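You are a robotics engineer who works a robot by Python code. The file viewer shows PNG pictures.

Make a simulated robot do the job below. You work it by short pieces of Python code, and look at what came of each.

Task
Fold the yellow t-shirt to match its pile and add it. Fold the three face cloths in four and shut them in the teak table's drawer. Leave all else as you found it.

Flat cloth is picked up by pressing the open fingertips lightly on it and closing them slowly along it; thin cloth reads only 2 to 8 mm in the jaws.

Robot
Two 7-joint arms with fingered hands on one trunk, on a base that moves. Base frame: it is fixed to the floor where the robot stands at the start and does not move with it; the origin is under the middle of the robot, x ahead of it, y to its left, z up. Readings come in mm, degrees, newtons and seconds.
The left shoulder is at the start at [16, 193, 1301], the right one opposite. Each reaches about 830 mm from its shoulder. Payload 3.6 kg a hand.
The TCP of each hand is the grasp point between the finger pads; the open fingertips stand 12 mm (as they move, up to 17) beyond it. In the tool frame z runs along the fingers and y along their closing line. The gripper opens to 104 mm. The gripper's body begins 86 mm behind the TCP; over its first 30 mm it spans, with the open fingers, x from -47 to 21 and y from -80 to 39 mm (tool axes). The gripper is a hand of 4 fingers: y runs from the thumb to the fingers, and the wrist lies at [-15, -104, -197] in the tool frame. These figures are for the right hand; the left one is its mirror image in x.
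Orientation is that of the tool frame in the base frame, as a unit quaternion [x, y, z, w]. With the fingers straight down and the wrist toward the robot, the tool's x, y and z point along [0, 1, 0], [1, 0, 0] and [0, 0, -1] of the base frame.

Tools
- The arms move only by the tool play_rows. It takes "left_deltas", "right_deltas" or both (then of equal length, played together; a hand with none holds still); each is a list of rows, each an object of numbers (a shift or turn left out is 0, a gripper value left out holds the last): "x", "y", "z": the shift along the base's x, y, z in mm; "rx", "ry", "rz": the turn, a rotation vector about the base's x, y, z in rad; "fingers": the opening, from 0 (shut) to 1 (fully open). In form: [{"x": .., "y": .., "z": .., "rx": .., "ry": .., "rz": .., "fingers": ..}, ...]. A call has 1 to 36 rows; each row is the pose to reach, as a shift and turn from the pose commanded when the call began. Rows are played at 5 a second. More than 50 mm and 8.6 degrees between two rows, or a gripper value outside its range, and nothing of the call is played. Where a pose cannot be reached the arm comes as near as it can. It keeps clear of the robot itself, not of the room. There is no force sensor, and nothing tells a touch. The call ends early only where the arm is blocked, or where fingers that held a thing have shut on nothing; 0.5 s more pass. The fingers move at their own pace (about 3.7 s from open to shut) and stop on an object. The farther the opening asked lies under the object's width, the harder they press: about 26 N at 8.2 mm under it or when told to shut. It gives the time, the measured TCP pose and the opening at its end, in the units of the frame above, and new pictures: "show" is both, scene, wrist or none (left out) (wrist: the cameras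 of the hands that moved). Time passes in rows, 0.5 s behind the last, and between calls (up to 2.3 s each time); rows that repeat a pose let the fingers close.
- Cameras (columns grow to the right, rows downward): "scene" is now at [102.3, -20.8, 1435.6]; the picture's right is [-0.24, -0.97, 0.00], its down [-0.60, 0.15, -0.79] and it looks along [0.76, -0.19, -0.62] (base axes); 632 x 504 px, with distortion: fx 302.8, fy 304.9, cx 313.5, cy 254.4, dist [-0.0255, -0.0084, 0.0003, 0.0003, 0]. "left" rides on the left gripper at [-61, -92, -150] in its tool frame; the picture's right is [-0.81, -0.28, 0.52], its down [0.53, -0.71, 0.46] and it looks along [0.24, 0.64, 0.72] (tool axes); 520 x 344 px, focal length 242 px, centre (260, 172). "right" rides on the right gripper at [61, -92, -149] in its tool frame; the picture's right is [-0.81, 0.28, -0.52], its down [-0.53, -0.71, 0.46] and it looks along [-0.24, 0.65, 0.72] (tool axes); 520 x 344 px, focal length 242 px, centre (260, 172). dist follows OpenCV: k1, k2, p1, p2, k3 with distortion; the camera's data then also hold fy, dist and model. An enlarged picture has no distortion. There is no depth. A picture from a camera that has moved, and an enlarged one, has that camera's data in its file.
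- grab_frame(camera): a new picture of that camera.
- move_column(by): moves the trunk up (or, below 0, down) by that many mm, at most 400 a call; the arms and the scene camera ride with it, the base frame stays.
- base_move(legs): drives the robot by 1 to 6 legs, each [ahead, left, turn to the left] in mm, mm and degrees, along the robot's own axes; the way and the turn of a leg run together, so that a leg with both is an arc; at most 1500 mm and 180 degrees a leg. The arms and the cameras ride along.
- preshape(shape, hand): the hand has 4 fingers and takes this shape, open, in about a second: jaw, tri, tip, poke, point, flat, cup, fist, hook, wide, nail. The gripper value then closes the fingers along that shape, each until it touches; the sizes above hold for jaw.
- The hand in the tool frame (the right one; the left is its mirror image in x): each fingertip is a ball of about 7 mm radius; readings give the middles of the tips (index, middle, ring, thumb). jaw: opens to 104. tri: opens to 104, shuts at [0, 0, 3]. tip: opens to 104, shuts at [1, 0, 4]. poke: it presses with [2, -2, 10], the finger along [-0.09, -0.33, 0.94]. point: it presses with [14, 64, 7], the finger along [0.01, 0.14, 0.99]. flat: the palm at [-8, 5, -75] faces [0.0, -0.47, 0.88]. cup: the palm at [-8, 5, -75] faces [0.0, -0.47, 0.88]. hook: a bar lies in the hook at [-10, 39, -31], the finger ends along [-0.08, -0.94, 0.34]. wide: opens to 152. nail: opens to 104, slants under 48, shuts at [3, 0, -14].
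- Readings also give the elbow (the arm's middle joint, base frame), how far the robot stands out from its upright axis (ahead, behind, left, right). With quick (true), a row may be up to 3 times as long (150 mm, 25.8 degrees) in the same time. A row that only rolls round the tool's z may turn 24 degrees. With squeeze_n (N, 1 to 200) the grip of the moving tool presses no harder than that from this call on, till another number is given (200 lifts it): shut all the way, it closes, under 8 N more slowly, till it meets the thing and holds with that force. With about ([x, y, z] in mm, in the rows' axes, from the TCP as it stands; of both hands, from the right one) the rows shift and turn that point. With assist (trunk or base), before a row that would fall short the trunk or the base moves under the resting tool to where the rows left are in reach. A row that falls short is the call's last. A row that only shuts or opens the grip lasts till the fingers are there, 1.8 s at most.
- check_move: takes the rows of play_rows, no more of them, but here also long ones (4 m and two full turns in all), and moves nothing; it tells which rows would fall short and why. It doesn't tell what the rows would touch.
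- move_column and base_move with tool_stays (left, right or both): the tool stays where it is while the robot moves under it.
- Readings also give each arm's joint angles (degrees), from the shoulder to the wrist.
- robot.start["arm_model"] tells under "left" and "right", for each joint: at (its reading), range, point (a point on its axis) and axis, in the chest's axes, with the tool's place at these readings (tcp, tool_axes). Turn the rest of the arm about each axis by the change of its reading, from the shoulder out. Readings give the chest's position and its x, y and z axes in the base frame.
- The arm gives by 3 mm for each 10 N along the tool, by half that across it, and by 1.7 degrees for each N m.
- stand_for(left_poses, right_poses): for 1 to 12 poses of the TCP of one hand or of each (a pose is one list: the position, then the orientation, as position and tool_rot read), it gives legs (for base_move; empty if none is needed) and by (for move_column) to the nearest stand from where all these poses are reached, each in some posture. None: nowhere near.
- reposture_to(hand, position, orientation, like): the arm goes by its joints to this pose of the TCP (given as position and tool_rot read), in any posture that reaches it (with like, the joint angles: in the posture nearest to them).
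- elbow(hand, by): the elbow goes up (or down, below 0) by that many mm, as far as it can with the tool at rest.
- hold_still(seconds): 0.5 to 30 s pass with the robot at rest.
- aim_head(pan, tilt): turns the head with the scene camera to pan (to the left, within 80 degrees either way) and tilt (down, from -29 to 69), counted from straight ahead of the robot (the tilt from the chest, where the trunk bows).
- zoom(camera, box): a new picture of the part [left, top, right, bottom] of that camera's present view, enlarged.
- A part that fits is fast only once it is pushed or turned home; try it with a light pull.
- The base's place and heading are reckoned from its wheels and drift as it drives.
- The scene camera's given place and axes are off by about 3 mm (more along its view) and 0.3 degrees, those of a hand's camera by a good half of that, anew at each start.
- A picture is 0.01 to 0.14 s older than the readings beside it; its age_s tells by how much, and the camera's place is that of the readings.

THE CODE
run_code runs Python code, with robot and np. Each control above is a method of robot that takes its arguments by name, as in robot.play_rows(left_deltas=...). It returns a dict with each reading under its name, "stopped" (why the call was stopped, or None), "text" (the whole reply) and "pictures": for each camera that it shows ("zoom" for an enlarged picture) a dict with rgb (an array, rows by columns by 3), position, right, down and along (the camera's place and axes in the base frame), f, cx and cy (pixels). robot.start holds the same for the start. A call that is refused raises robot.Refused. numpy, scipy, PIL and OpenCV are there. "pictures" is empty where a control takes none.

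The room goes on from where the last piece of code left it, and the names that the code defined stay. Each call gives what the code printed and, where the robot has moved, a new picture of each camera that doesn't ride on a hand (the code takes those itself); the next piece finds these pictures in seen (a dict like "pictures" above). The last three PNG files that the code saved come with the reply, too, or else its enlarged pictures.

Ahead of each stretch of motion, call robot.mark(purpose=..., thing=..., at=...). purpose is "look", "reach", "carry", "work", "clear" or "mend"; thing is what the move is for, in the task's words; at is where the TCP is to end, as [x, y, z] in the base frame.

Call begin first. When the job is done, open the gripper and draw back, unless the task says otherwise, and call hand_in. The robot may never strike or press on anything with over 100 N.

Request:
begin()

```text
The code runs in /workdir/runs/start0.
time_s: 0.0
left_position: [479.0, -72.5, 1131.4]
left_tool_rot: [0.708, 0.707, 0.0, 0.0]
left_gripper_width: 103.7
left_shape: jaw
left_fingertips: [[-5.9, 58.0, 3.5], [11.1, 59.0, 4.3], [27.9, 59.9, 0.6], [0.1, -58.9, 2.5]]
left_joint angles: [94.2, 10.7, -77.9, 98.0, -131.8, 96.9, -100.2]
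left_elbow: [326.0, 223.0, 1273.0]
right_position: [284.9, -394.5, 778.0]
right_tool_rot: [0.707, 0.707, 0.0, 0.0]
right_gripper_width: 103.7
right_shape: jaw
right_fingertips: [[5.6, 58.6, 3.3], [-10.4, 58.6, 4.2], [-28.5, 59.3, 0.0], [-0.9, -59.2, 2.2]]
right_joint angles: [-22.7, 55.9, -5.4, 101.8, 26.6, -25.3, 31.0]
right_elbow: [-57.0, -450.0, 1136.0]
trunk travel left (down, up): [-522.0, 14.0]
robot x, y, heading: [0.7, -0.3, -0.1]
stands out: [560.0, 260.0, 280.0, 530.0]
chest position: [-4.0, 0.0, 1304.1]
chest axes: [[0.9836, 0.0, -0.1805], [0.0, 1.0, 0.0], [0.1805, 0.0, 0.9836]]
head pan, tilt: [-13.9, 38.2]
at 0 s; pictures: scene
```

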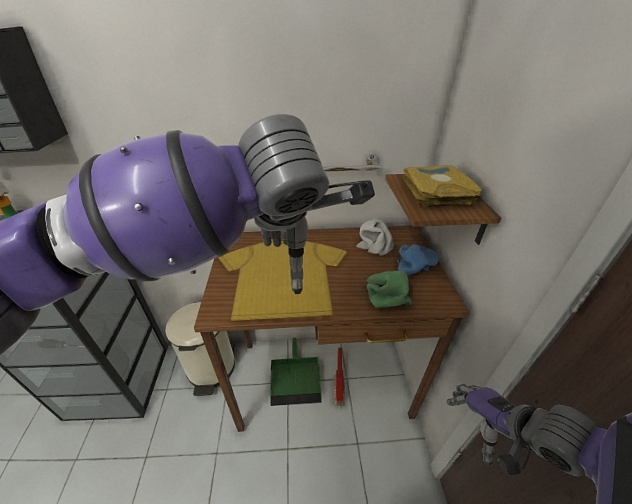

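```python
import pickle, json
s=robot.start
print({k:(v if k not in('pictures','text') else None) for k,v in s.items()})
p=s['pictures']['scene']; print({k:v for k,v in p.items() if k!='rgb'})
z1=robot.zoom(camera='scene',box=[185,195,485,435])
z2=robot.zoom(camera='scene',box=[380,140,510,244])
z3=robot.zoom(camera='scene',box=[335,205,475,355])
print({k:v for k,v in z1['pictures']['zoom'].items() if k!='rgb'}, z1['pictures']['zoom']['rgb'].shape)
```

```text
{'stopped': None, 'text': None, 'time_s': 0.0, 'left_position': [479.0, -72.5, 1131.4], 'left_tool_rot': [0.708, 0.707, 0.0, 0.0], 'left_gripper_width': 103.7, 'left_shape': 'jaw', 'left_fingertips': [[-5.9, 58.0, 3.5], [11.1, 59.0, 4.3], [27.9, 59.9, 0.6], [0.1, -58.9, 2.5]], 'left_joint angles': [94.2, 10.7, -77.9, 98.0, -131.8, 96.9, -100.2], 'left_elbow': [326.0, 223.0, 1273.0], 'right_position': [284.9, -394.5, 778.0], 'right_tool_rot': [0.707, 0.707, 0.0, 0.0], 'right_gripper_width': 103.7, 'right_shape': 'jaw', 'right_fingertips': [[5.6, 58.6, 3.3], [-10.4, 58.6, 4.2], [-28.5, 59.3, 0.0], [-0.9, -59.2, 2.2]], 'right_joint angles': [-22.7, 55.9, -5.4, 101.8, 26.6, -25.3, 31.0], 'right_elbow': [-57.0, -450.0, 1136.0], 'trunk travel left (down, up)': [-522.0, 14.0], 'robot x, y, heading': [0.7, -0.3, -0.1], 'stands out': [560.0, 260.0, 280.0, 530.0], 'chest position': [-4.0, 0.0, 1304.1], 'chest axes': [[0.9836, 0.0, -0.1805], [0.0, 1.0, 0.0], [0.1805, 0.0, 0.9836]], 'head pan, tilt': [-13.9, 38.2], 'pictures': None, 'arm_model': {'left': {'at': [94.22, 10.75, -77.91, 97.96, -131.8, 96.85, -100.19], 'range': [[-66.0, 170.0], [-23.0, 147.0], [-147.0, 147.0], [2.0, 144.0], [-164.0, 164.0], [-115.0, 115.0], [-172.0, 172.0]], 'point': [[20.0, 124.6, 0.0], [20.0, 192.6, 0.0], [111.7, 210.1, 6.8], [330.5, 222.8, 29.0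], [362.2, 134.2, 51.4], [367.9, -57.2, 92.5], [408.4, -57.3, 55.3]], 'axis': [[0.0, -1.0, 0.0], [-0.0735, 0.0, 0.9973], [-0.9798, -0.1865, -0.0722], [0.1108, -0.2057, -0.9723], [-0.0291, 0.9773, -0.2101], [0.6668, 0.1755, 0.7243], [-0.7359, 0.0015, 0.6771]], 'slides': [False, False, False, False, False, False, False], 'tcp': [506.2, -72.5, -82.7], 'tool_axes': [[0.002, 1.0, -0.0001], [0.9836, -0.002, 0.1803], [0.1803, -0.0004, -0.9836]]}, 'right': {'at': [-22.74, 55.92, -5.37, 101.77, 26.57, -25.33, 30.98], 'range': [[-66.0, 170.0], [-23.0, 147.0], [-147.0, 147.0], [2.0, 144.0], [-164.0, 164.0], [-115.0, 115.0], [-172.0, 172.0]], 'point': [[20.0, -124.6, 0.0], [20.0, -192.6, 0.0], [-0.3, -270.1, -48.4], [-21.7, -449.5, -174.5], [61.6, -452.5, -223.5], [240.6, -409.4, -290.3], [281.1, -409.4, -327.5]], 'axis': [[0.0, -1.0, 0.0], [-0.9223, 0.0, 0.3865], [-0.2166, -0.8283, -0.5168], [0.405, -0.5579, 0.7244], [0.9138, 0.2203, -0.3413], [0.3485, -0.8568, 0.38], [0.7366, -0.0003, -0.6763]], 'slides': [False, False, False, False, False, False, False], 'tcp': [379.1, -394.5, -465.4], 'tool_axes': [[-0.0004, 1.0, -0.0009], [0.9834, 0.0006, 0.1813], [0.1813, -0.0008, -0.9834]]}}}
{'position': array([ 102.3,  -20.8, 1435.6]), 'right': array([-0.241 , -0.9705,  0.    ]), 'down': array([-0.6  ,  0.149, -0.786]), 'along': array([ 0.7629, -0.1895, -0.6182]), 'f': 302.8, 'cx': 313.5, 'cy': 254.4, 'fy': 304.9, 'dist': array([-0.0255, -0.0084,  0.0003,  0.0003,  0.    ]), 'model': 'radial', 'age_s': 0.073}
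{'position': array([ 102.3,  -20.8, 1435.6]), 'right': array([-0.241 , -0.9705,  0.    ]), 'down': array([-0.6  ,  0.149, -0.786]), 'along': array([ 0.7629, -0.1895, -0.6182]), 'f': 625.5, 'cx': 269.9, 'cy': 124.4, 'age_s': 0.073} (504, 632, 3)
at 0 s; pictures: 002_zoom.png, 003_zoom.png, 004_zoom.png
```

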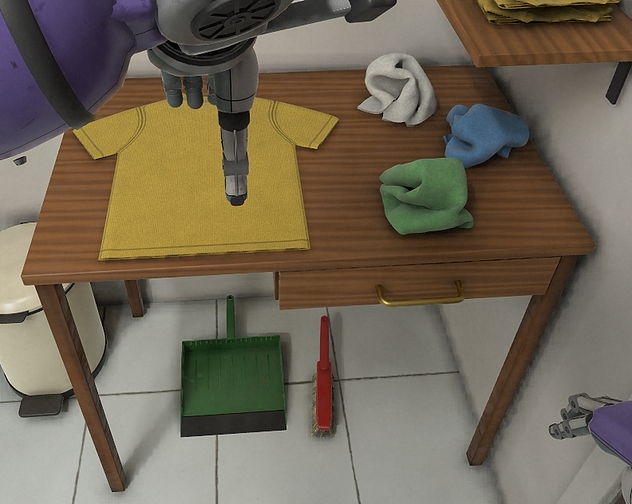

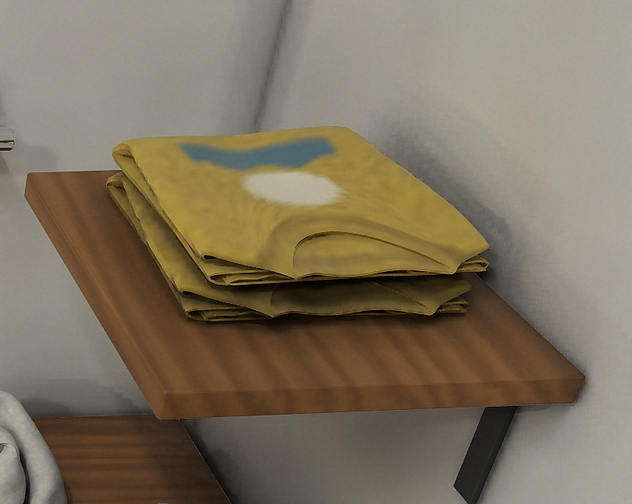

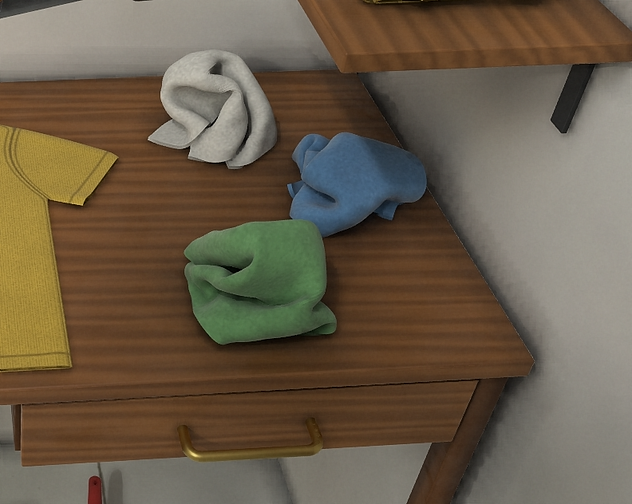

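```python
import cv2
from PIL import Image
from scipy.spatial.transform import Rotation as Rot
np.set_printoptions(precision=1,suppress=True,linewidth=160)
def ray(p,u,v):
    if 'dist' in p and p.get('dist') is not None:
        K=np.array([[p['f'],0,p['cx']],[0,p.get('fy',p['f']),p['cy']],[0,0,1.]])
        x,y=cv2.undistortPoints(np.array([[[u,v]]],float),K,np.array(p['dist'],float))[0,0]
    else:
        x=(u-p['cx'])/p['f']; y=(v-p['cy'])/p.get('fy',p['f'])
    d=x*np.array(p['right'])+y*np.array(p['down'])+np.array(p['along'])
    return d/np.linalg.norm(d)
def onz(p,u,v,z):
    d=ray(p,u,v); o=np.array(p['position']); return o+d*(z-o[2])/d[2]
def proj(p,P):
    P=np.atleast_2d(np.array(P,float))-np.array(p['position'])
    c=np.stack([P@p['right'],P@p['down'],P@p['along']],1)
    K=np.array([[p['f'],0,p['cx']],[0,p.get('fy',p['f']),p['cy']],[0,0,1.]])
    dist=np.array(p['dist'],float) if p.get('dist') is not None else np.zeros(5)
    return cv2.projectPoints(c,np.zeros(3),np.zeros(3),K,dist)[0][:,0]
def tri(obs):
    A=np.zeros((3,3));b=np.zeros(3)
    for p,u,v in obs:
        d=ray(p,u,v);M=np.eye(3)-np.outer(d,d);A+=M;b+=M@np.array(p['position'])
    X=np.linalg.solve(A,b)
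    return X,[float(np.linalg.norm(np.cross(X-np.array(p['position']),ray(p,u,v)))) for p,u,v in obs]
Z1=z1['pictures']['zoom'];Z2=z2['pictures']['zoom'];Z3=z3['pictures']['zoom'];S0=p
print('feet',onz(Z1,118,491,0),onz(Z1,475,466,0),onz(Z1,137,316,0))
for z in (650,700,720,750,780):
    print(z,[onz(Z1,u,v,z) for u,v in [(22,274),(595,247),(492,66),(100,259),(310,248)]])
za=robot.zoom(camera='scene',box=[398,155,488,227])
zb=robot.zoom(camera='scene',box=[210,225,355,335])
```

```text
feet [727.4 156.9  -0. ] [ 590.5 -605.1   -0. ] [1155.8   83.4    0. ]
650 [array([799. , 204.1, 650. ]), array([ 631.3, -697. ,  650. ]), array([1159.8, -811. ,  650. ]), array([800. ,  85.1, 650. ]), array([ 741. , -246.5,  650. ])]
700 [array([754.6, 189.8, 700. ]), array([ 597.7, -654. ,  700. ]), array([1092.5, -760.7,  700. ]), array([755.6,  78.4, 700. ]), array([ 700.4, -232.2,  700. ])]
720 [array([736.9, 184. , 720. ]), array([ 584.2, -636.7,  720. ]), array([1065.5, -740.6,  720. ]), array([737.8,  75.7, 720. ]), array([ 684.1, -226.4,  720. ])]
750 [array([710.3, 175.5, 750. ]), array([ 564. , -610.9,  750. ]), array([1025.1, -710.4,  750. ]), array([711.2,  71.7, 750. ]), array([ 659.7, -217.8,  750. ])]
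780 [array([683.7, 166.9, 780. ]), array([ 543.8, -585.1,  780. ]), array([ 984.8, -680.2,  780. ]), array([684.5,  67.6, 780. ]), array([ 635.3, -209.2,  780. ])]
at 0 s; pictures: 005_zoom.png, 006_zoom.png
```

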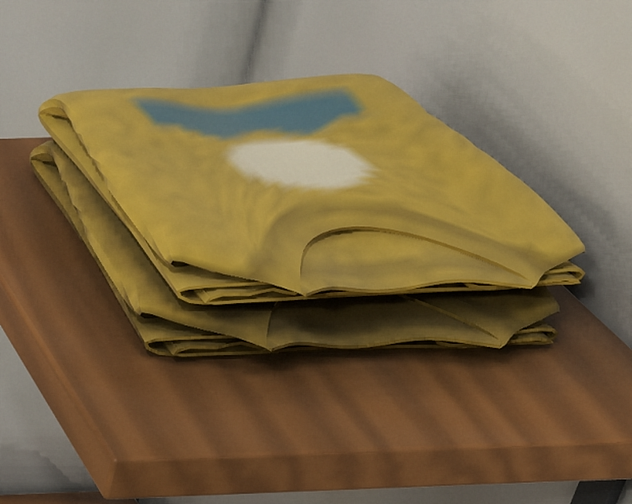

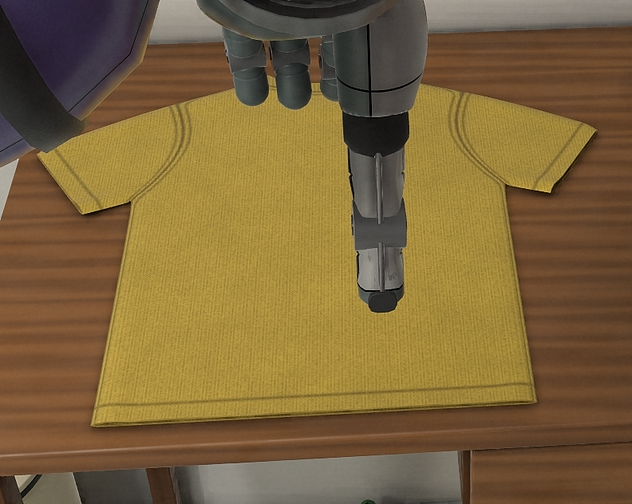

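```python
def save(p,name,scale=1):
    im=Image.fromarray(p['rgb'] if isinstance(p,dict) else p)
    if scale!=1: im=im.resize((int(im.width*scale),int(im.height*scale)),Image.LANCZOS)
    im.save(name)
L0=robot.grab_frame(camera='left')['pictures']['left'];R0=robot.grab_frame(camera='right')['pictures']['right']
save(L0,'l.png',2);save(R0,'r.png',2);save(S0,'s.png',2)
print({k:v for k,v in L0.items() if k!='rgb'})
```

```text
{'position': array([ 387.2, -134.5, 1280.5]), 'right': array([-0.3, -0.8, -0.5]), 'down': array([-0.7,  0.5, -0.5]), 'along': array([ 0.6,  0.2, -0.7]), 'f': 241.5, 'cx': 260.0, 'cy': 172.0, 'age_s': 0.086}
at 0 s; pictures: l.png, r.png, s.png
```

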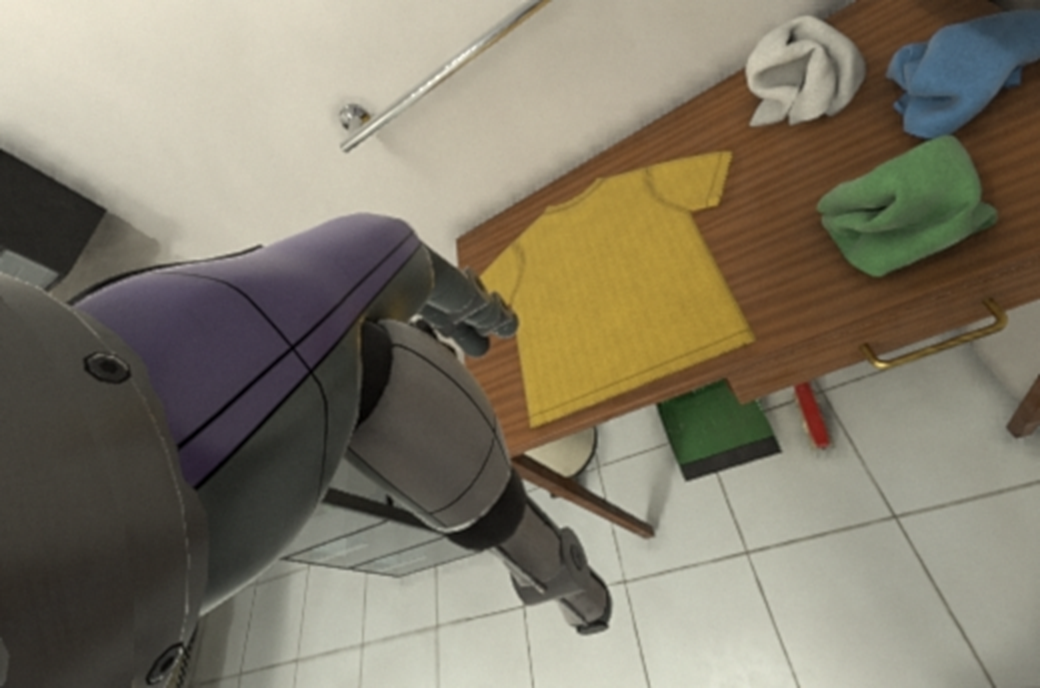

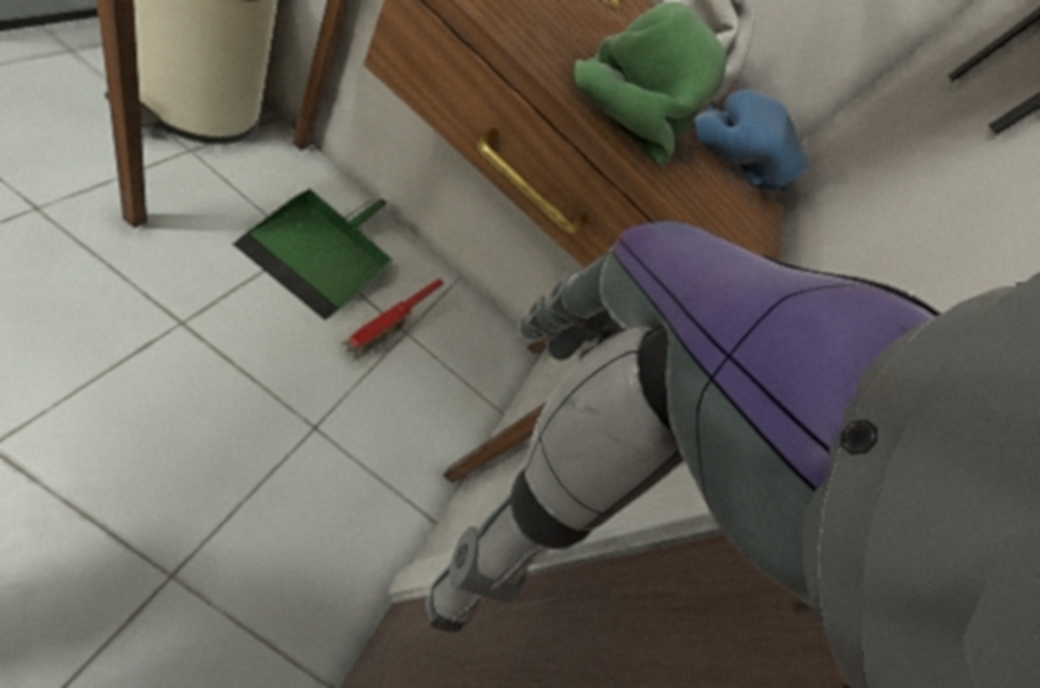

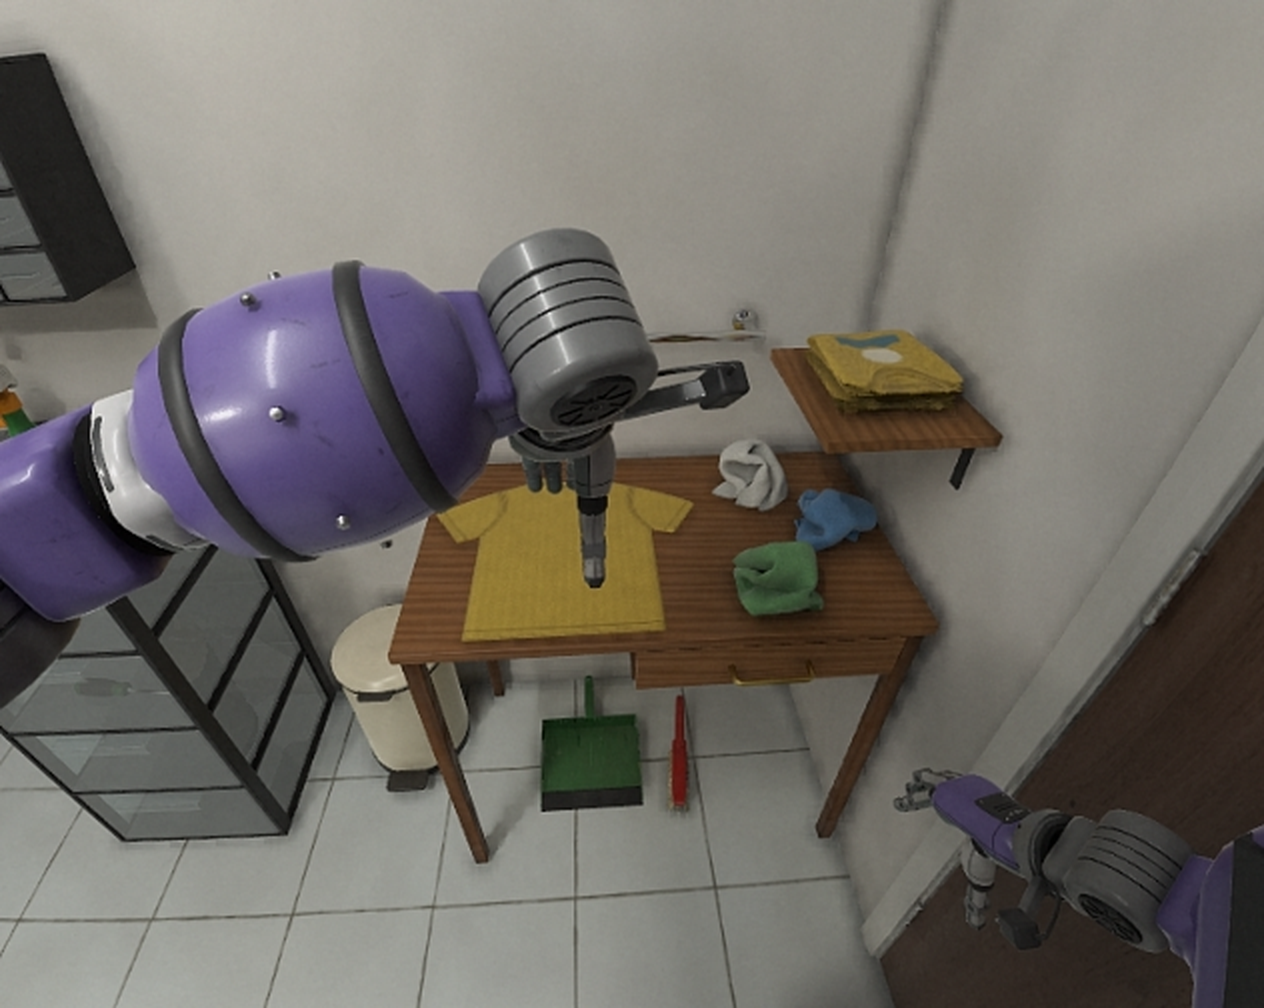

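```python
ZB=zb['pictures']['zoom'];ZA=za['pictures']['zoom']
def h(u,v,k=2): return (u+0.5)/k-0.5,(v+0.5)/k-0.5
for n,a,b in [('hemL',(532,427),(91,427)),('hemR',(755,340),(538,403)),('slvT',(732,152),(598,129)),('slvB',(718,205),(550,192)),('pit',(692,212),(505,185))]:
    print(n,*tri([(L0,*h(*a)),(ZB,*b)]))
print('handle L',*tri([(L0,*h(879,364)),(R0,*h(484,147)),(Z3,192,457)]))
print('handle R',*tri([(L0,*h(1001,323)),(R0,*h(571,228)),(Z3,316,449)]))
print('drawer bl',*tri([(L0,*h(742,402)),(R0,*h(366,66)),(Z3,22,466)]))
print('foot',*tri([(L0,*h(650,536)),(R0,*h(135,224)),(Z1,118,491)]))
for n,(u,v) in dict(dustpanL=(542,809),dustpanR=(642,804),brush=(679,812),cab=(287,834),cab2=(125,840),bin=(407,788),wallcorner=(866,945),door=(884,962),door2=(905,1000)).items(): print(n,onz(S0,*h(u,v),0))
```

```text
hemL [743.3  80.9 715.1] [3.028256809753526, 3.0282568097536084]
hemR [ 688.7 -227.6  712.7] [2.008289711851124, 2.008289711851133]
slvT [1002.  -383.1  694.5] [0.44264809473365635, 0.442648094733666]
slvB [ 911.8 -308.1  708.1] [0.2670152425120179, 0.26701524251192454]
pit [ 933.4 -275.4  704.5] [0.7032098631444229, 0.7032098631442363]
handle L [ 607.8 -318.1  664.4] [3.7904217717190583, 1.6466921684180156, 5.056335214684426]
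handle R [ 585.8 -428.4  666.7] [3.4560938841961475, 2.132071415779122, 3.9985873512251646]
drawer bl [ 665.9 -176.1  619.3] [3.37550707112729, 1.6629600956862896, 4.704630571907264]
foot [742.5 158.5 -14.2] [2.837777166163735, 5.506384983365686, 8.224461810548505]
dustpanL [815.3  11.    0. ]
dustpanR [ 770.2 -222.2    0. ]
brush [ 730.6 -302.1    0. ]
cab [893.1 594.6   0. ]
cab2 [959.3 968.2   0. ]
bin [943.3 324.9   0. ]
wallcorner [ 377.2 -588.2    0. ]
door [ 341.2 -607.8    0. ]
door2 [ 274.1 -613.2    0. ]
at 0 s; pictures: none, as the robot has not moved
```

```python
from scipy.optimize import least_squares
AM=robot.start['arm_model']
def fk(hand,q):
    m=AM[hand];R=np.eye(3);t=np.zeros(3);pts=[]
    for i in range(7):
        p0=np.array(m['point'][i]);a=np.array(m['axis'][i]);a=a/np.linalg.norm(a)
        pts.append(R@p0+t)
        Ri=Rot.from_rotvec(a*np.radians(q[i]-m['at'][i])).as_matrix()
        t=R@(p0-Ri@p0)+t;R=R@Ri
    return R@np.array(m['tcp'])+t,R@np.array(m['tool_axes']).T,np.array(pts)
def chest(r): return np.array(r['chest position']),np.array(r['chest axes']).T
def fkw(hand,q,C):
    p,R,pts=fk(hand,q);c,A=C
    return A@p+c,A@R,pts@A.T+c
C0=chest(s)
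for hd in('left','right'):
    p_,R_,pts=fkw(hd,s[hd+'_joint angles'],C0);print(p_,pts,R_.T@(pts[5]-p_),R_.T@(pts[6]-p_),np.linalg.norm(pts[3]-pts[1]),np.linalg.norm(pts[5]-pts[3]))
def ik(hand,P,R,C,q0,w=0.02,elb=None):
    lo,hi=np.array(AM[hand]['range']).T
    q0=np.clip(np.array(q0,float),lo+2.1,hi-2.1)
    def f(q):
        p,Rr,pts=fkw(hand,q,C)
        e=[p-P,Rot.from_matrix(Rr@R.T).as_rotvec()*300,(q-q0)*w]
        if elb is not None: e.append((pts[3]-elb)*0.02)
        return np.concatenate(e)
    r=least_squares(f,q0,bounds=(lo+2,hi-2))
    p,Rr,pts=fkw(hand,r.x,C)
    return r.x,np.linalg.norm(r.fun[:6]),pts
print(robot.check_move(right_deltas=[{'x':50,'y':150,'z':200}],left_deltas=[{'x':-100,'y':300,'z':-150}])['text'])
```

```text
[ 478.5  -72.9 1131.3] [[  15.7  124.6 1300.5]
 [  15.7  192.6 1300.5]
 [ 107.1  210.  1290.6]
 [ 326.3  222.5 1272.9]
 [ 361.4  133.9 1289.2]
 [ 374.2  -57.5 1328.6]
 [ 407.3  -57.6 1284.7]] [  15.  -104.5 -197.3] [  15.   -71.3 -153.4] 313.3178530722347 289.53631155985323
[ 285.2 -393.9  778. ] [[  15.7 -124.6 1300.5]
 [  15.7 -192.6 1300.5]
 [ -13.  -270.1 1256.5]
 [ -56.8 -449.4 1136.2]
 [  16.3 -452.4 1073. ]
 [ 180.4 -409.1  975.2]
 [ 213.5 -409.   931.3]] [ -15.  -104.5 -197.3] [ -15.   -71.4 -153.4] 313.35018306807035 289.5219972895907
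every row is in reach
left fingertips at the last pose, as now bent (base frame): [[437.0, 221.0, 978.0], [438.0, 238.0, 977.0], [439.0, 255.0, 981.0], [320.0, 228.0, 979.0]]
right fingertips at the last pose, as now bent (base frame): [[393.0, -238.0, 975.0], [394.0, -255.0, 974.0], [394.0, -272.0, 978.0], [276.0, -245.0, 976.0]]
at 0 s; pictures: scene
```

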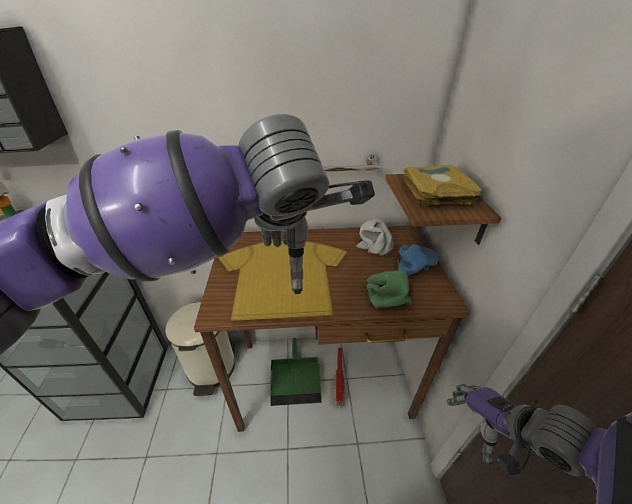

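```python
TH=np.radians(-10.54)
RT=Rot.from_euler('z',TH).as_matrix()   # table frame (f,l,z) -> base frame
def W(p): return RT@np.array(p,float)
def T(p): return RT.T@np.array(p,float)
RD=np.array([[0,1,0],[1,0,0],[0,0,-1.]]).T
def ori(yaw=0,pitch=0,roll=0):
    # table-frame orientation: yaw = heading of tool y; pitch>0 tips the fingers toward tool +y; roll about the heading
    return Rot.from_euler('z',yaw,degrees=True).as_matrix()@Rot.from_euler('y',-pitch,degrees=True).as_matrix()@Rot.from_euler('x',roll,degrees=True).as_matrix()@RD
def pose(p,R): return list(W(p))+list(Rot.from_matrix(RT@R).as_quat())
ZT=710
for n,(u,v) in dict(hemL=(91,427),hemR=(538,403),slvT=(598,129),slvB=(550,192),pitR=(505,185),pitL=(130,202),slvBL=(82,214),slvTL=(38,153),shL=(185,101),shR=(462,92)).items(): print(n,T(onz(ZB,u,v,ZT)))
print([T(onz(Z1,u,v,ZT)) for u,v in [(22,274),(595,247),(492,66)]])
r=robot.stand_for(left_poses=[pose([1000,290,ZT],ori(-70)),pose([1000,0,ZT],ori(-70)),pose([730,-90,ZT],ori(-90))],right_poses=[pose([730,210,ZT],ori(90)),pose([1000,-170,ZT],ori(70)),pose([1000,120,ZT],ori(70))])
print(r['text'])
r=robot.stand_for(left_poses=[pose([1000,290,ZT],ori(-70))],right_poses=[pose([730,210,ZT],ori(90))])
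print(r['text'])
print(robot.check_move(right_deltas=[{'x':400,'y':150,'z':-70}])['text'])
```

```text
hemL [717.4 214.5 710. ]
hemR [ 720.4 -100.1  710. ]
slvT [1035.2 -189.7  710. ]
slvB [ 950.5 -136.1  710. ]
pitR [961.9 -98.7 710. ]
pitL [958.6 219.1 710. ]
slvBL [945.5 257.  710. ]
slvTL [1030.1  308.9  710. ]
shL [1100.3  187.1  710. ]
shR [1099.2  -70.8  710. ]
[array([699. , 320.2, 710. ]), array([ 699. , -526.4,  710. ]), array([1198.1, -540.6,  710. ])]
legs: [[450.0, 0.0, 0.0]]
by: -300.0
legs: [[525.0, -75.0, 0.0]]
by: -200.0
right hand would fall short: row 1 (row 1: the arm is stretched; short by 115.0 mm and 0.0 degrees; the last pose is in reach with the trunk moved by -150.0 mm; with assist the robot looks for a place from which the rows are in reach)
right fingertips at the last pose, as now bent (base frame): [[743.0, -238.0, 705.0], [744.0, -255.0, 704.0], [744.0, -272.0, 708.0], [626.0, -245.0, 706.0]]
at 0 s; pictures: scene
```

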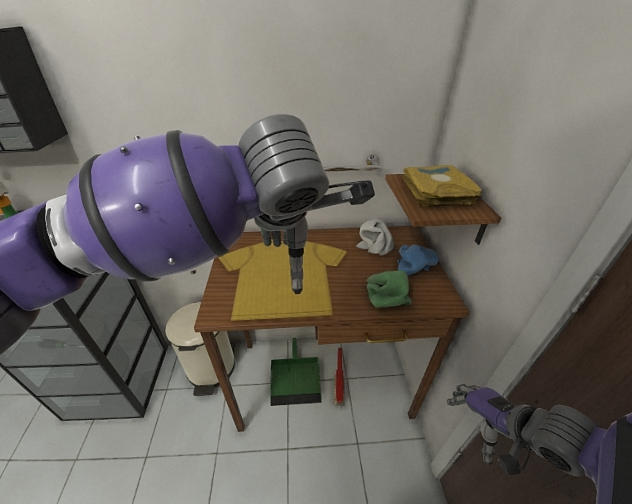

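```python
from scipy.spatial.transform import Slerp
from scipy.interpolate import PchipInterpolator
ST={'r':robot.start}; CMD={}
def meas(hd,r=None):
    r=r or ST['r']; return T(r[hd+'_position']),RT.T@Rot.from_quat(r[hd+'_tool_rot']).as_matrix()
def sync(r=None,hands=('left','right')):
    if r is not None: ST['r']=r
    for hd in hands:
        p_,R_=meas(hd); CMD[hd]=[p_,R_,CMD[hd][2] if hd in CMD else 1.0]
sync()
def ypr(R):
    e=Rot.from_matrix(R@RD.T).as_euler('ZYX',degrees=True); return np.array([e[0],-e[1],e[2]])
def rep(r=None):
    r=r or ST['r']
    print('t',r['time_s'],'stopped',r['stopped'],'base',T(list(r['robot x, y, heading'][:2])+[0])[:2],r['robot x, y, heading'][2],'chest',T(r['chest position']),'out',r['stands out'])
    for hd in('left','right'):
        p_,R_=meas(hd,r); print(' ',hd,p_,'err',p_-CMD[hd][0],'ypr',ypr(R_),'w',r[hd+'_gripper_width'],'elb',T(r[hd+'_elbow']),'q',np.round(r[hd+'_joint angles']).astype(int))
def path(hd,wps,ns):
    # wps: list of (pos,R,fingers) ; ns: rows for each leg; smooth through the points
    P=[CMD[hd][0]];Rs=[CMD[hd][1]];G=[CMD[hd][2]]
    for w in wps:
        P.append(P[-1] if w[0] is None else np.array(w[0],float));Rs.append(Rs[-1] if len(w)<2 or w[1] is None else w[1]);G.append(G[-1] if len(w)<3 or w[2] is None else w[2])
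    t=np.concatenate([[0],np.cumsum(ns)]);tt=np.arange(1,t[-1]+1)
    PP=PchipInterpolator(t,np.array(P))(tt) if len(t)>2 else np.array([P[0]+(P[1]-P[0])*k/t[-1] for k in tt])
    RR=Slerp(t,Rot.from_matrix(np.array(Rs)))(tt).as_matrix();GG=np.interp(tt,t,G)
    return [(PP[i],RR[i],float(GG[i])) for i in range(len(tt))]
def rows(hd,pl):
    p0,R0_,_=CMD[hd];out=[]
    for p_,R_,g in pl:
        d=RT@(p_-p0);rv=RT@Rot.from_matrix(R_@R0_.T).as_rotvec()
        out.append(dict(x=float(d[0]),y=float(d[1]),z=float(d[2]),rx=float(rv[0]),ry=float(rv[1]),rz=float(rv[2]),fingers=float(np.clip(g,0,1))))
    return out
def steps(hd,pl):
    q=[tuple(CMD[hd])]+list(pl)
    return round(max(np.linalg.norm(a[0]-b[0]) for a,b in zip(q,q[1:])),1),round(max(np.degrees(Rot.from_matrix(a[1]@b[1].T).magnitude()) for a,b in zip(q,q[1:])),1)
def chk(left=None,right=None):
    kw={}
    for hd,pl in(('left',left),('right',right)):
        if pl:
            print(hd,'rows',len(pl),'max step',steps(hd,pl))
            idx=np.unique(np.linspace(0,len(pl)-1,min(36,len(pl))).round().astype(int))
            kw[hd+'_deltas']=rows(hd,[pl[i] for i in idx])
    t=robot.check_move(**kw)['text'];print('\n'.join(l for l in t.split('\n') if 'fingertips at' not in l));return t
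def play(left=None,right=None,quiet=False,**kw):
    n=len(left or right)
    for hd,pl in(('left',left),('right',right)):
        if pl:
            a,b=steps(hd,pl); assert kw.get('quick') or (a<=50 and b<=8.6),(hd,a,b)
    k=int(np.ceil(n/36));cuts=np.linspace(0,n,k+1).round().astype(int)
    for i0,i1 in zip(cuts,cuts[1:]):
        a={hd+'_deltas':rows(hd,pl[i0:i1]) for hd,pl in(('left',left),('right',right)) if pl}
        r=robot.play_rows(**a,**kw);ST['r']=r
        for hd,pl in(('left',left),('right',right)):
            if pl: CMD[hd]=list(pl[i1-1])
        if r['stopped']:
            print('STOPPED',r['text']);sync(r,[hd for hd,pl in(('left',left),('right',right)) if pl]);break
    if not quiet: rep()
    return r
def mark(purpose,thing,at): robot.mark(purpose=purpose,thing=thing,at=[float(v) for v in W(at)])
def simik(hd,pl,C=None,every=3):
    C=C or chest(ST['r']);q=np.array(ST['r'][hd+'_joint angles'])
    for i,(p_,R_,g) in enumerate(pl):
        q,e,pts=ik(hd,W(p_),RT@R_,C,q)
        if i%every==0 or i==len(pl)-1: print(i,q.round(),round(e,1),'elb',T(pts[3]))
pl=path('left',[(T([340,270,1050]),ori(-50+10.5))],[14]);pr=path('right',[(T([360,-220,1050]),ori(50+10.5))],[14])
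chk(pl,pr);simik('left',pl);simik('right',pr)
```

```text
left rows 14 max step (np.float64(27.0), np.float64(3.6))
right rows 14 max step (np.float64(23.7), np.float64(3.6))
left hand would fall short: row 13, 14 (row 13: joint 7 at its end (1 is at the shoulder); short by 26.0 mm and 4.0 degrees; another posture of the arm reaches the last pose; with assist the robot looks for a place from which the rows are in reach)
0 [  93.   17.  -78.  105. -131.   95. -102.] 0.0 elb [ 269.2  308.6 1267.1]
3 [  89.   34.  -77.  120. -129.   87. -112.] 0.0 elb [ 217.5  391.6 1254.4]
6 [  85.   53.  -76.  130. -124.   74. -128.] 0.0 elb [ 138.3  458.5 1253.1]
9 [  82.   72.  -76.  133. -114.   58. -151.] 0.0 elb [  44.6  497.1 1267.6]
12 [ 142.   81. -145.  133. -104.   40. -170.] 25.5 elb [ -13.3  504.5 1324.5]
13 [ 140.   83. -145.  135. -108.   42. -170.] 51.8 elb [ -20.1  505.1 1316.9]
0 [-24.  60.  -5. 106.  28. -26.  31.] 0.0 elb [  35.  -461.5 1151.2]
3 [-24.  71.  -5. 116.  35. -28.  29.] 0.0 elb [  69.6 -482.2 1198.6]
6 [-20.  83.  -6. 123.  46. -29.  25.] 0.0 elb [ 110.5 -489.7 1248.8]
9 [ -3.  82. -11. 128.  65. -39.   7.] 0.0 elb [ 124.1 -486.6 1248.4]
12 [ 20.  73. -16. 129.  76. -59.  -6.] 0.0 elb [ 148.3 -469.2 1207.2]
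13 [ 28.  69. -18. 128.  79. -65.  -8.] 0.0 elb [ 163.8 -459.2 1195.5]
at 0 s; pictures: scene
```

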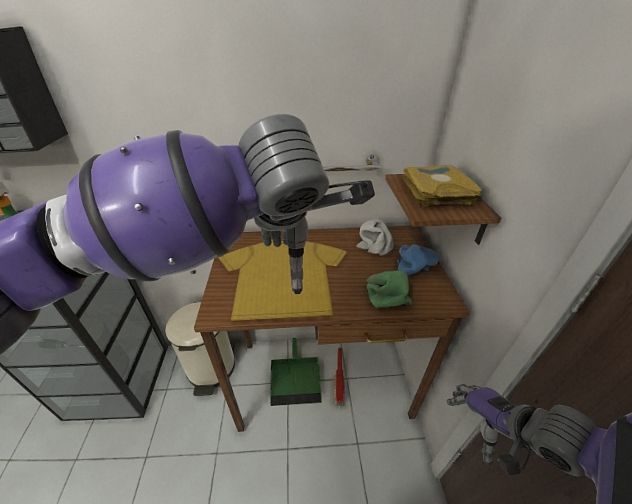

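```python
rng=np.random.default_rng(0)
def allik(hd,P,R,C,n=30,elb=None):
    lo,hi=np.array(AM[hd]['range']).T;out=[]
    for k in range(n):
        q,e,pts=ik(hd,W(P),RT@R,C,rng.uniform(lo,hi)*0.7,w=0.001,elb=None if elb is None else W(elb))
        if e<1.5 and not any(np.abs(q-o[0]).max()<15 for o in out): out.append((q,pts))
    for q,pts in out: print(hd,q.round(),'elb',T(pts[3]))
allik('left',T([400,230,1000]),ori(-40+10.5),C0,elb=T([60,400,1050]))
allik('right',T([400,-200,1000]),ori(40+10.5),C0,elb=T([60,-380,1050]))
```

```text
left [  92.   76. -101.  120. -108.   38. -170.] elb [  26.7  501.4 1279.9]
left [ 123.  -21.  137.  120.  -62.  -74. -145.] elb [ 276.3  152.4 1394.7]
left [  20.   39.   -1.  120. -123.   85.  165.] elb [  11.6  398.1 1066.4]
left [ 20.  39.  -1. 120.  57. -85. -15.] elb [  11.7  398.1 1066.4]
left [123. -21. 137. 120. 118.  74.  35.] elb [ 276.3  152.4 1394.7]
left [-64. 107.  51. 120.  73. -31.  14.] elb [  39.8  499.5 1313.5]
right [ 22.  36.  -5. 122.  53. -87. -11.] elb [ 161.6 -351.4 1058.2]
right [ -64.  112.   50.  122. -116.   31. -154.] elb [ 237.6 -437.2 1319.8]
right [  22.   36.   -5.  122. -127.   87.  169.] elb [ 161.6 -351.3 1058.2]
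right [-64. 112.  50. 122.  64. -31.  26.] elb [ 237.6 -437.2 1319.8]
at 0 s; pictures: none, as the robot has not moved
```

```python
def repo(hd,P,R,like):
    r=robot.reposture_to(hand=hd,position=[float(v) for v in W(P)],orientation=[float(v) for v in Rot.from_matrix(RT@R).as_quat()],like=[float(v) for v in like]);sync(r,[hd]);return r
mark('reach','yellow t-shirt',T([400,-220,1000]))
r=repo('right',T([400,-220,1000]),ori(40+10.5),[22,36,-5,122,53,-87,-11])
mark('reach','yellow t-shirt',T([400,250,1000]))
r=repo('left',T([400,250,1000]),ori(-40+10.5),[20,39,-1,120,57,-85,-15]);rep()
```

```text
t 7.4 stopped None base [ 0.7 -0.2] -0.1 chest [  -4.1   -0.8 1304.4] out [480.0, 260.0, 470.0, 460.0]
  left [ 347.2  318.9 1000.2] err [0. 0. 0.] ypr [-29.7  -0.   -0.1] w 103.7 elb [   4.2  403.6 1071. ] q [ 18  40   2 118  60 -85 -18]
  right [ 433.9 -143.1 1000.1] err [ 0.2 -0.4  0. ] ypr [50.4  0.1  0. ] w 103.7 elb [ 156.4 -359.5 1062. ] q [ 20  38  -2 121  55 -86 -14]
at 7 s; pictures: scene
```

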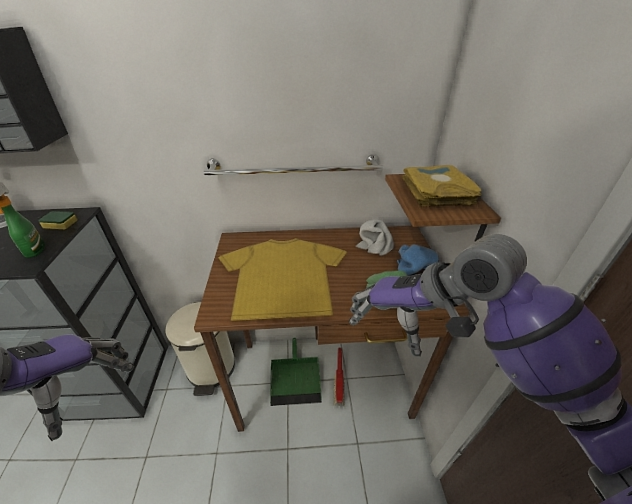

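```python
S1=seen['scene']
ZA1=robot.zoom(camera='scene',box=[380,150,510,254])['pictures']['zoom']
ZS1=robot.zoom(camera='scene',box=[205,215,355,335])['pictures']['zoom']
def drive(f,l,head=-10.54,**kw):
    x,y,hd_=ST['r']['robot x, y, heading'];d=W([f,l,0])[:2]-[x,y];dt=head-hd_
    a=np.radians(hd_+dt/2);Rm=np.array([[np.cos(a),np.sin(a)],[-np.sin(a),np.cos(a)]]);v=Rm@d
    r=robot.base_move(legs=[[float(v[0]),float(v[1]),float(dt)]],**kw);sync(r);rep();return r
mark('reach','yellow t-shirt',[780,310,1000])
r=drive(380,60)
```

```text
t 10.3 stopped None base [380.3  60.7] -9.8 chest [ 374.9   60.3 1304.4] out [480.0, 260.0, 470.0, 460.0]
  left [ 775.6  315.3 1000.1] err [0. 0. 0.] ypr [-39.5  -0.   -0.1] w 103.7 elb [ 452.   457.4 1071. ] q [ 19  40   2 118  60 -85 -18]
  right [ 781.7 -154.6  999.8] err [0. 0. 0.] ypr [40.5  0.1  0.1] w 103.7 elb [ 470.7 -321.3 1062. ] q [ 20  38  -2 121  55 -86 -14]
at 10 s; pictures: scene, 020_zoom.png, 021_zoom.png
```

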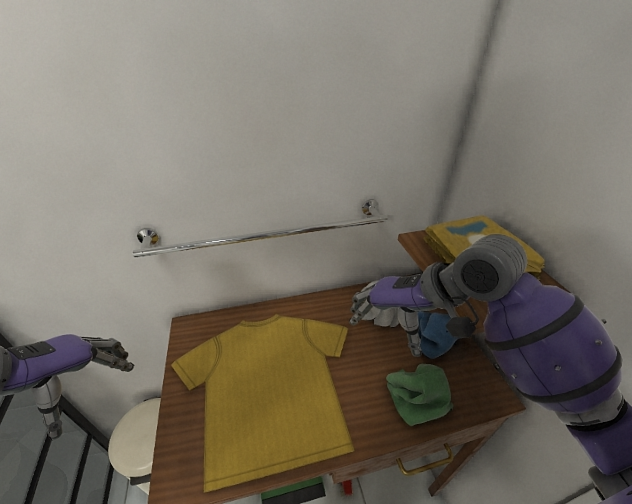

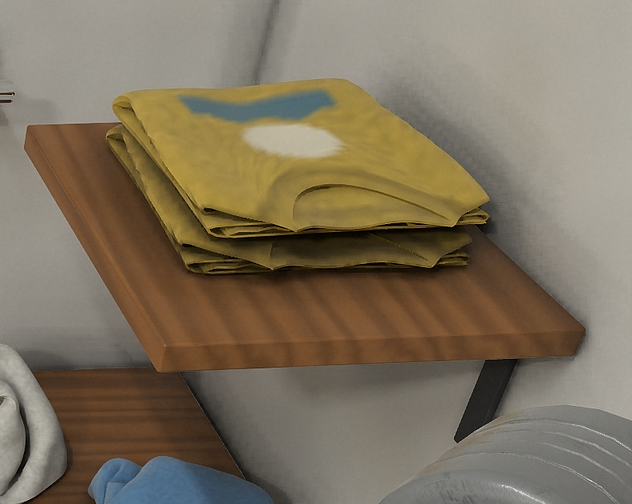

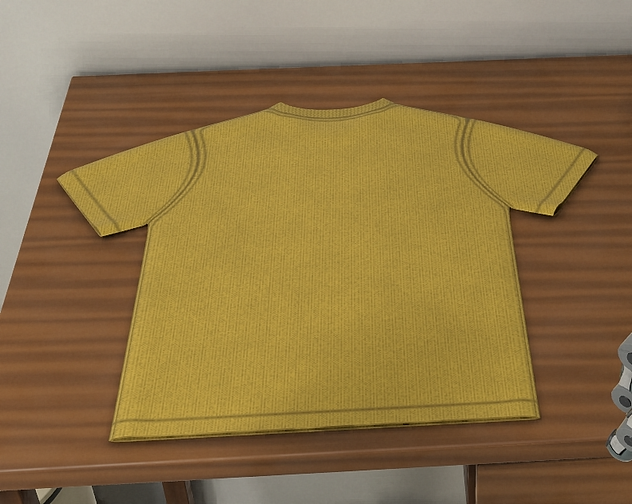

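```python
S2=seen['scene']
ZA2=robot.zoom(camera='scene',box=[385,195,565,339])['pictures']['zoom']
ZS2=robot.zoom(camera='scene',box=[140,300,390,500])['pictures']['zoom']
R2=robot.grab_frame(camera='right')['pictures']['right'];L2=robot.grab_frame(camera='left')['pictures']['left']
save(ZA2,'a.png');save(ZS2,'b.png');save(R2,'r.png',2)
```

```text
at 10 s; pictures: a.png, b.png, r.png
```

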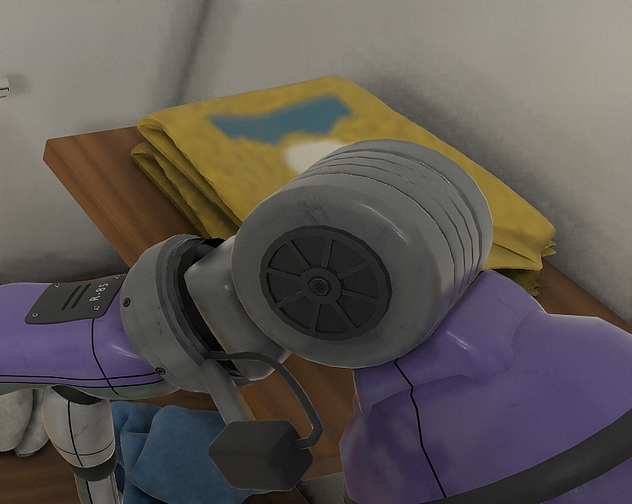

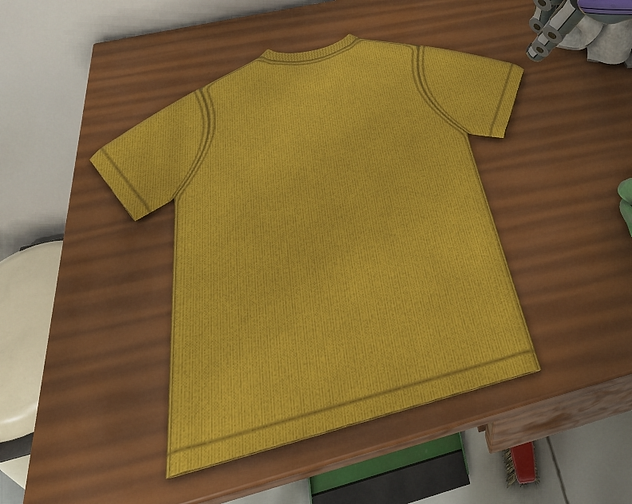

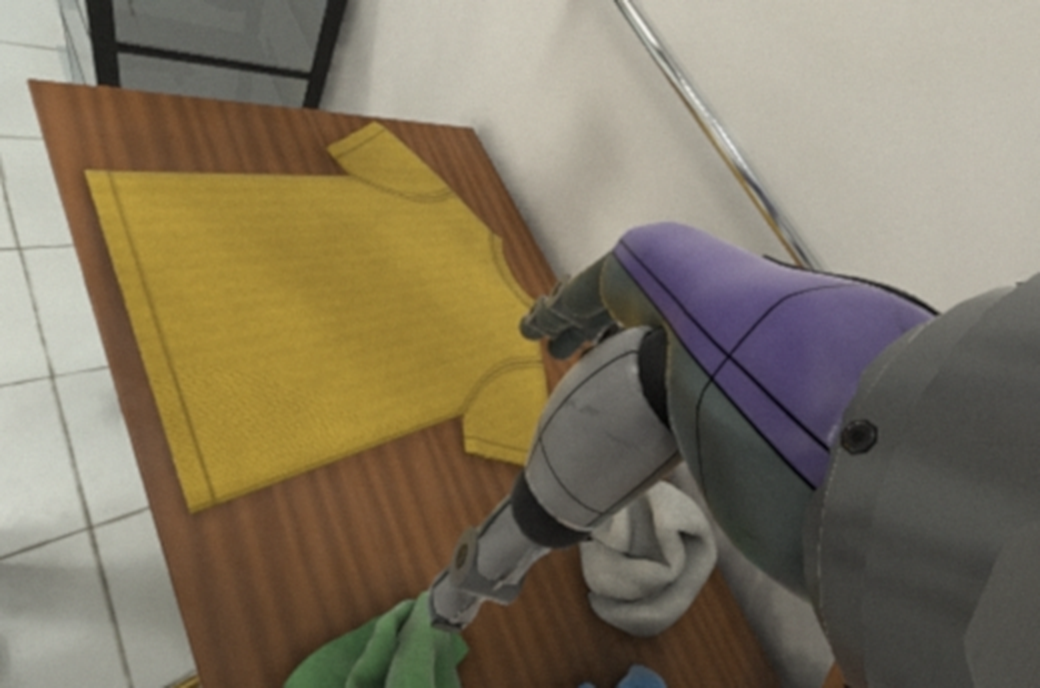

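```python
def tt(n,obs):
    X,e=tri(obs);print(n,T(X),np.array(e));return T(X)
for n,a,b,c in [('hemL',(109,441),(167,478),(86,170)),('hemR',(540,418),(540,371),(191,513)),('slvTL',(57,179),(90,160),(376,122)),('slvBL',(101,237),(137,221),(327,149)),('slvBR',(552,215),(503,138),(467,452)),('tabBL',(73,76),(94,43),(472,128))]:
    tt(n+' s1s2',[(ZS1,*a),(ZS2,*b)]);tt(n+' s2r',[(ZS2,*b),(R2,*h(*c))])
tt('shelf far left',[(ZA1,26,125),(ZA2,47,139)])
tt('pile far left',[(ZA1,112,101),(ZA2,137,124)])
tt('pile far right',[(ZA1,343,79),(ZA2,337,76)])
tt('pile near right',[(ZA1,490,202),(ZA2,556,231)])
tt('print',[(ZA1,181,97),(ZA2,209,117)])
tt('bar L',[(S1,204,173),(S2,133,254)]);tt('bar R',[(S1,381,168),(S2,389,218)])
save(L2,'l.png',2)
```

```text
hemL s1s2 [683.7 202.5 751. ] [0. 0.]
hemL s2r [692.  207.3 738.2] [4.6 4.6]
hemR s1s2 [687.6 -93.4 749.3] [0.9 0.9]
hemR s2r [695.3 -93.  735.7] [4.3 4.3]
slvTL s1s2 [971.4 291.4 754.5] [1. 1.]
slvTL s2r [986.2 298.3 740. ] [3.5 3.5]
slvBL s1s2 [893.9 240.7 753.7] [0.2 0.2]
slvBL s2r [904.6 244.3 743. ] [3.6 3.6]
slvBR s1s2 [ 901.2 -127.   752. ] [0.8 0.8]
slvBR s2r [ 907.1 -127.5  747.7] [3. 3.]
tabBL s1s2 [1135.8  308.2  750.5] [1.7 1.7]
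tabBL s2r [1153.4  316.6  733.7] [1. 1.]
shelf far left [ 999.6 -283.9 1040.9] [0.3 0.3]
pile far left [ 965.3 -325.8 1069.9] [1.5 1.5]
pile far right [ 979.7 -481.8 1075.5] [0.8 0.8]
pile near right [ 809.8 -494.  1072.4] [0.3 0.3]
print [ 949.2 -363.9 1079. ] [0.5 0.5]
bar L [1072.9  305.4 1031. ] [1.8 1.8]
bar R [1074.8 -291.6 1033.9] [3.5 3.5]
at 10 s; pictures: l.png
```

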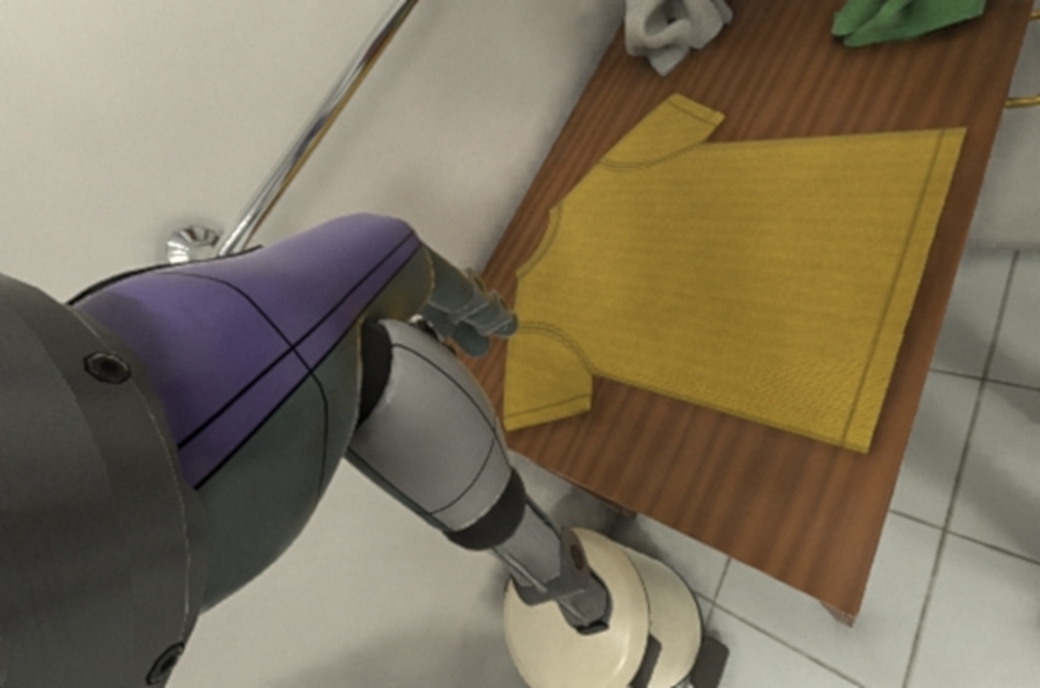

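```python
pts={}
for n,b,c,d in [('hemL',(167,478),(86,170),(867,452)),('hemR',(540,371),(191,513),(966,128)),('slvTL',(90,160),(376,122),(506,431)),('slvBL',(137,221),(327,149),(591,409)),('slvBR',(503,138),(467,452),(724,118)),('pitR',(467,134),(463,414),(704,142))]:
    pts[n]=tt(n+' LR',[(L2,*h(*d)),(R2,*h(*c))]);tt(n+' SL',[(ZS2,*b),(L2,*h(*d))]);print('   scene resid',proj(ZS2,W(pts[n]))[0]-b)
tt('tabFL',[(L2,*h(856,614)),(R2,*h(29,80))])
```

```text
hemL LR [695.1 205.4 743.3] [0.7 0.7]
hemL SL [691.6 204.8 735.9] [3.6 3.6]
   scene resid [ -0.8 -14.2]
hemR LR [697.8 -92.2 743.7] [0.6 0.6]
hemR SL [694.3 -95.7 738.3] [3.5 3.5]
   scene resid [ -5.  -11.1]
slvTL LR [990.1 297.6 743.5] [1.8 1.8]
slvTL SL [983.4 297.3 746.7] [5.1 5.1]
   scene resid [ 0.2 -8.9]
slvBL LR [908.3 244.3 745.2] [0.7 0.7]
slvBL SL [905.5 244.3 742.9] [4.3 4.3]
   scene resid [-0.7 -8.7]
slvBR LR [ 912.1 -127.   746.1] [0.5 0.5]
slvBR SL [ 910.6 -128.8  742.9] [3.4 3.4]
   scene resid [-2.6 -6. ]
pitR LR [923.3 -91.7 747.2] [0.8 0.8]
pitR SL [921.  -92.  745.4] [2.1 2.1]
   scene resid [-1.2 -4.9]
tabFL [675.6 308.8 736.5] [0.6 0.6]
at 10 s; pictures: none, as the robot has not moved
```

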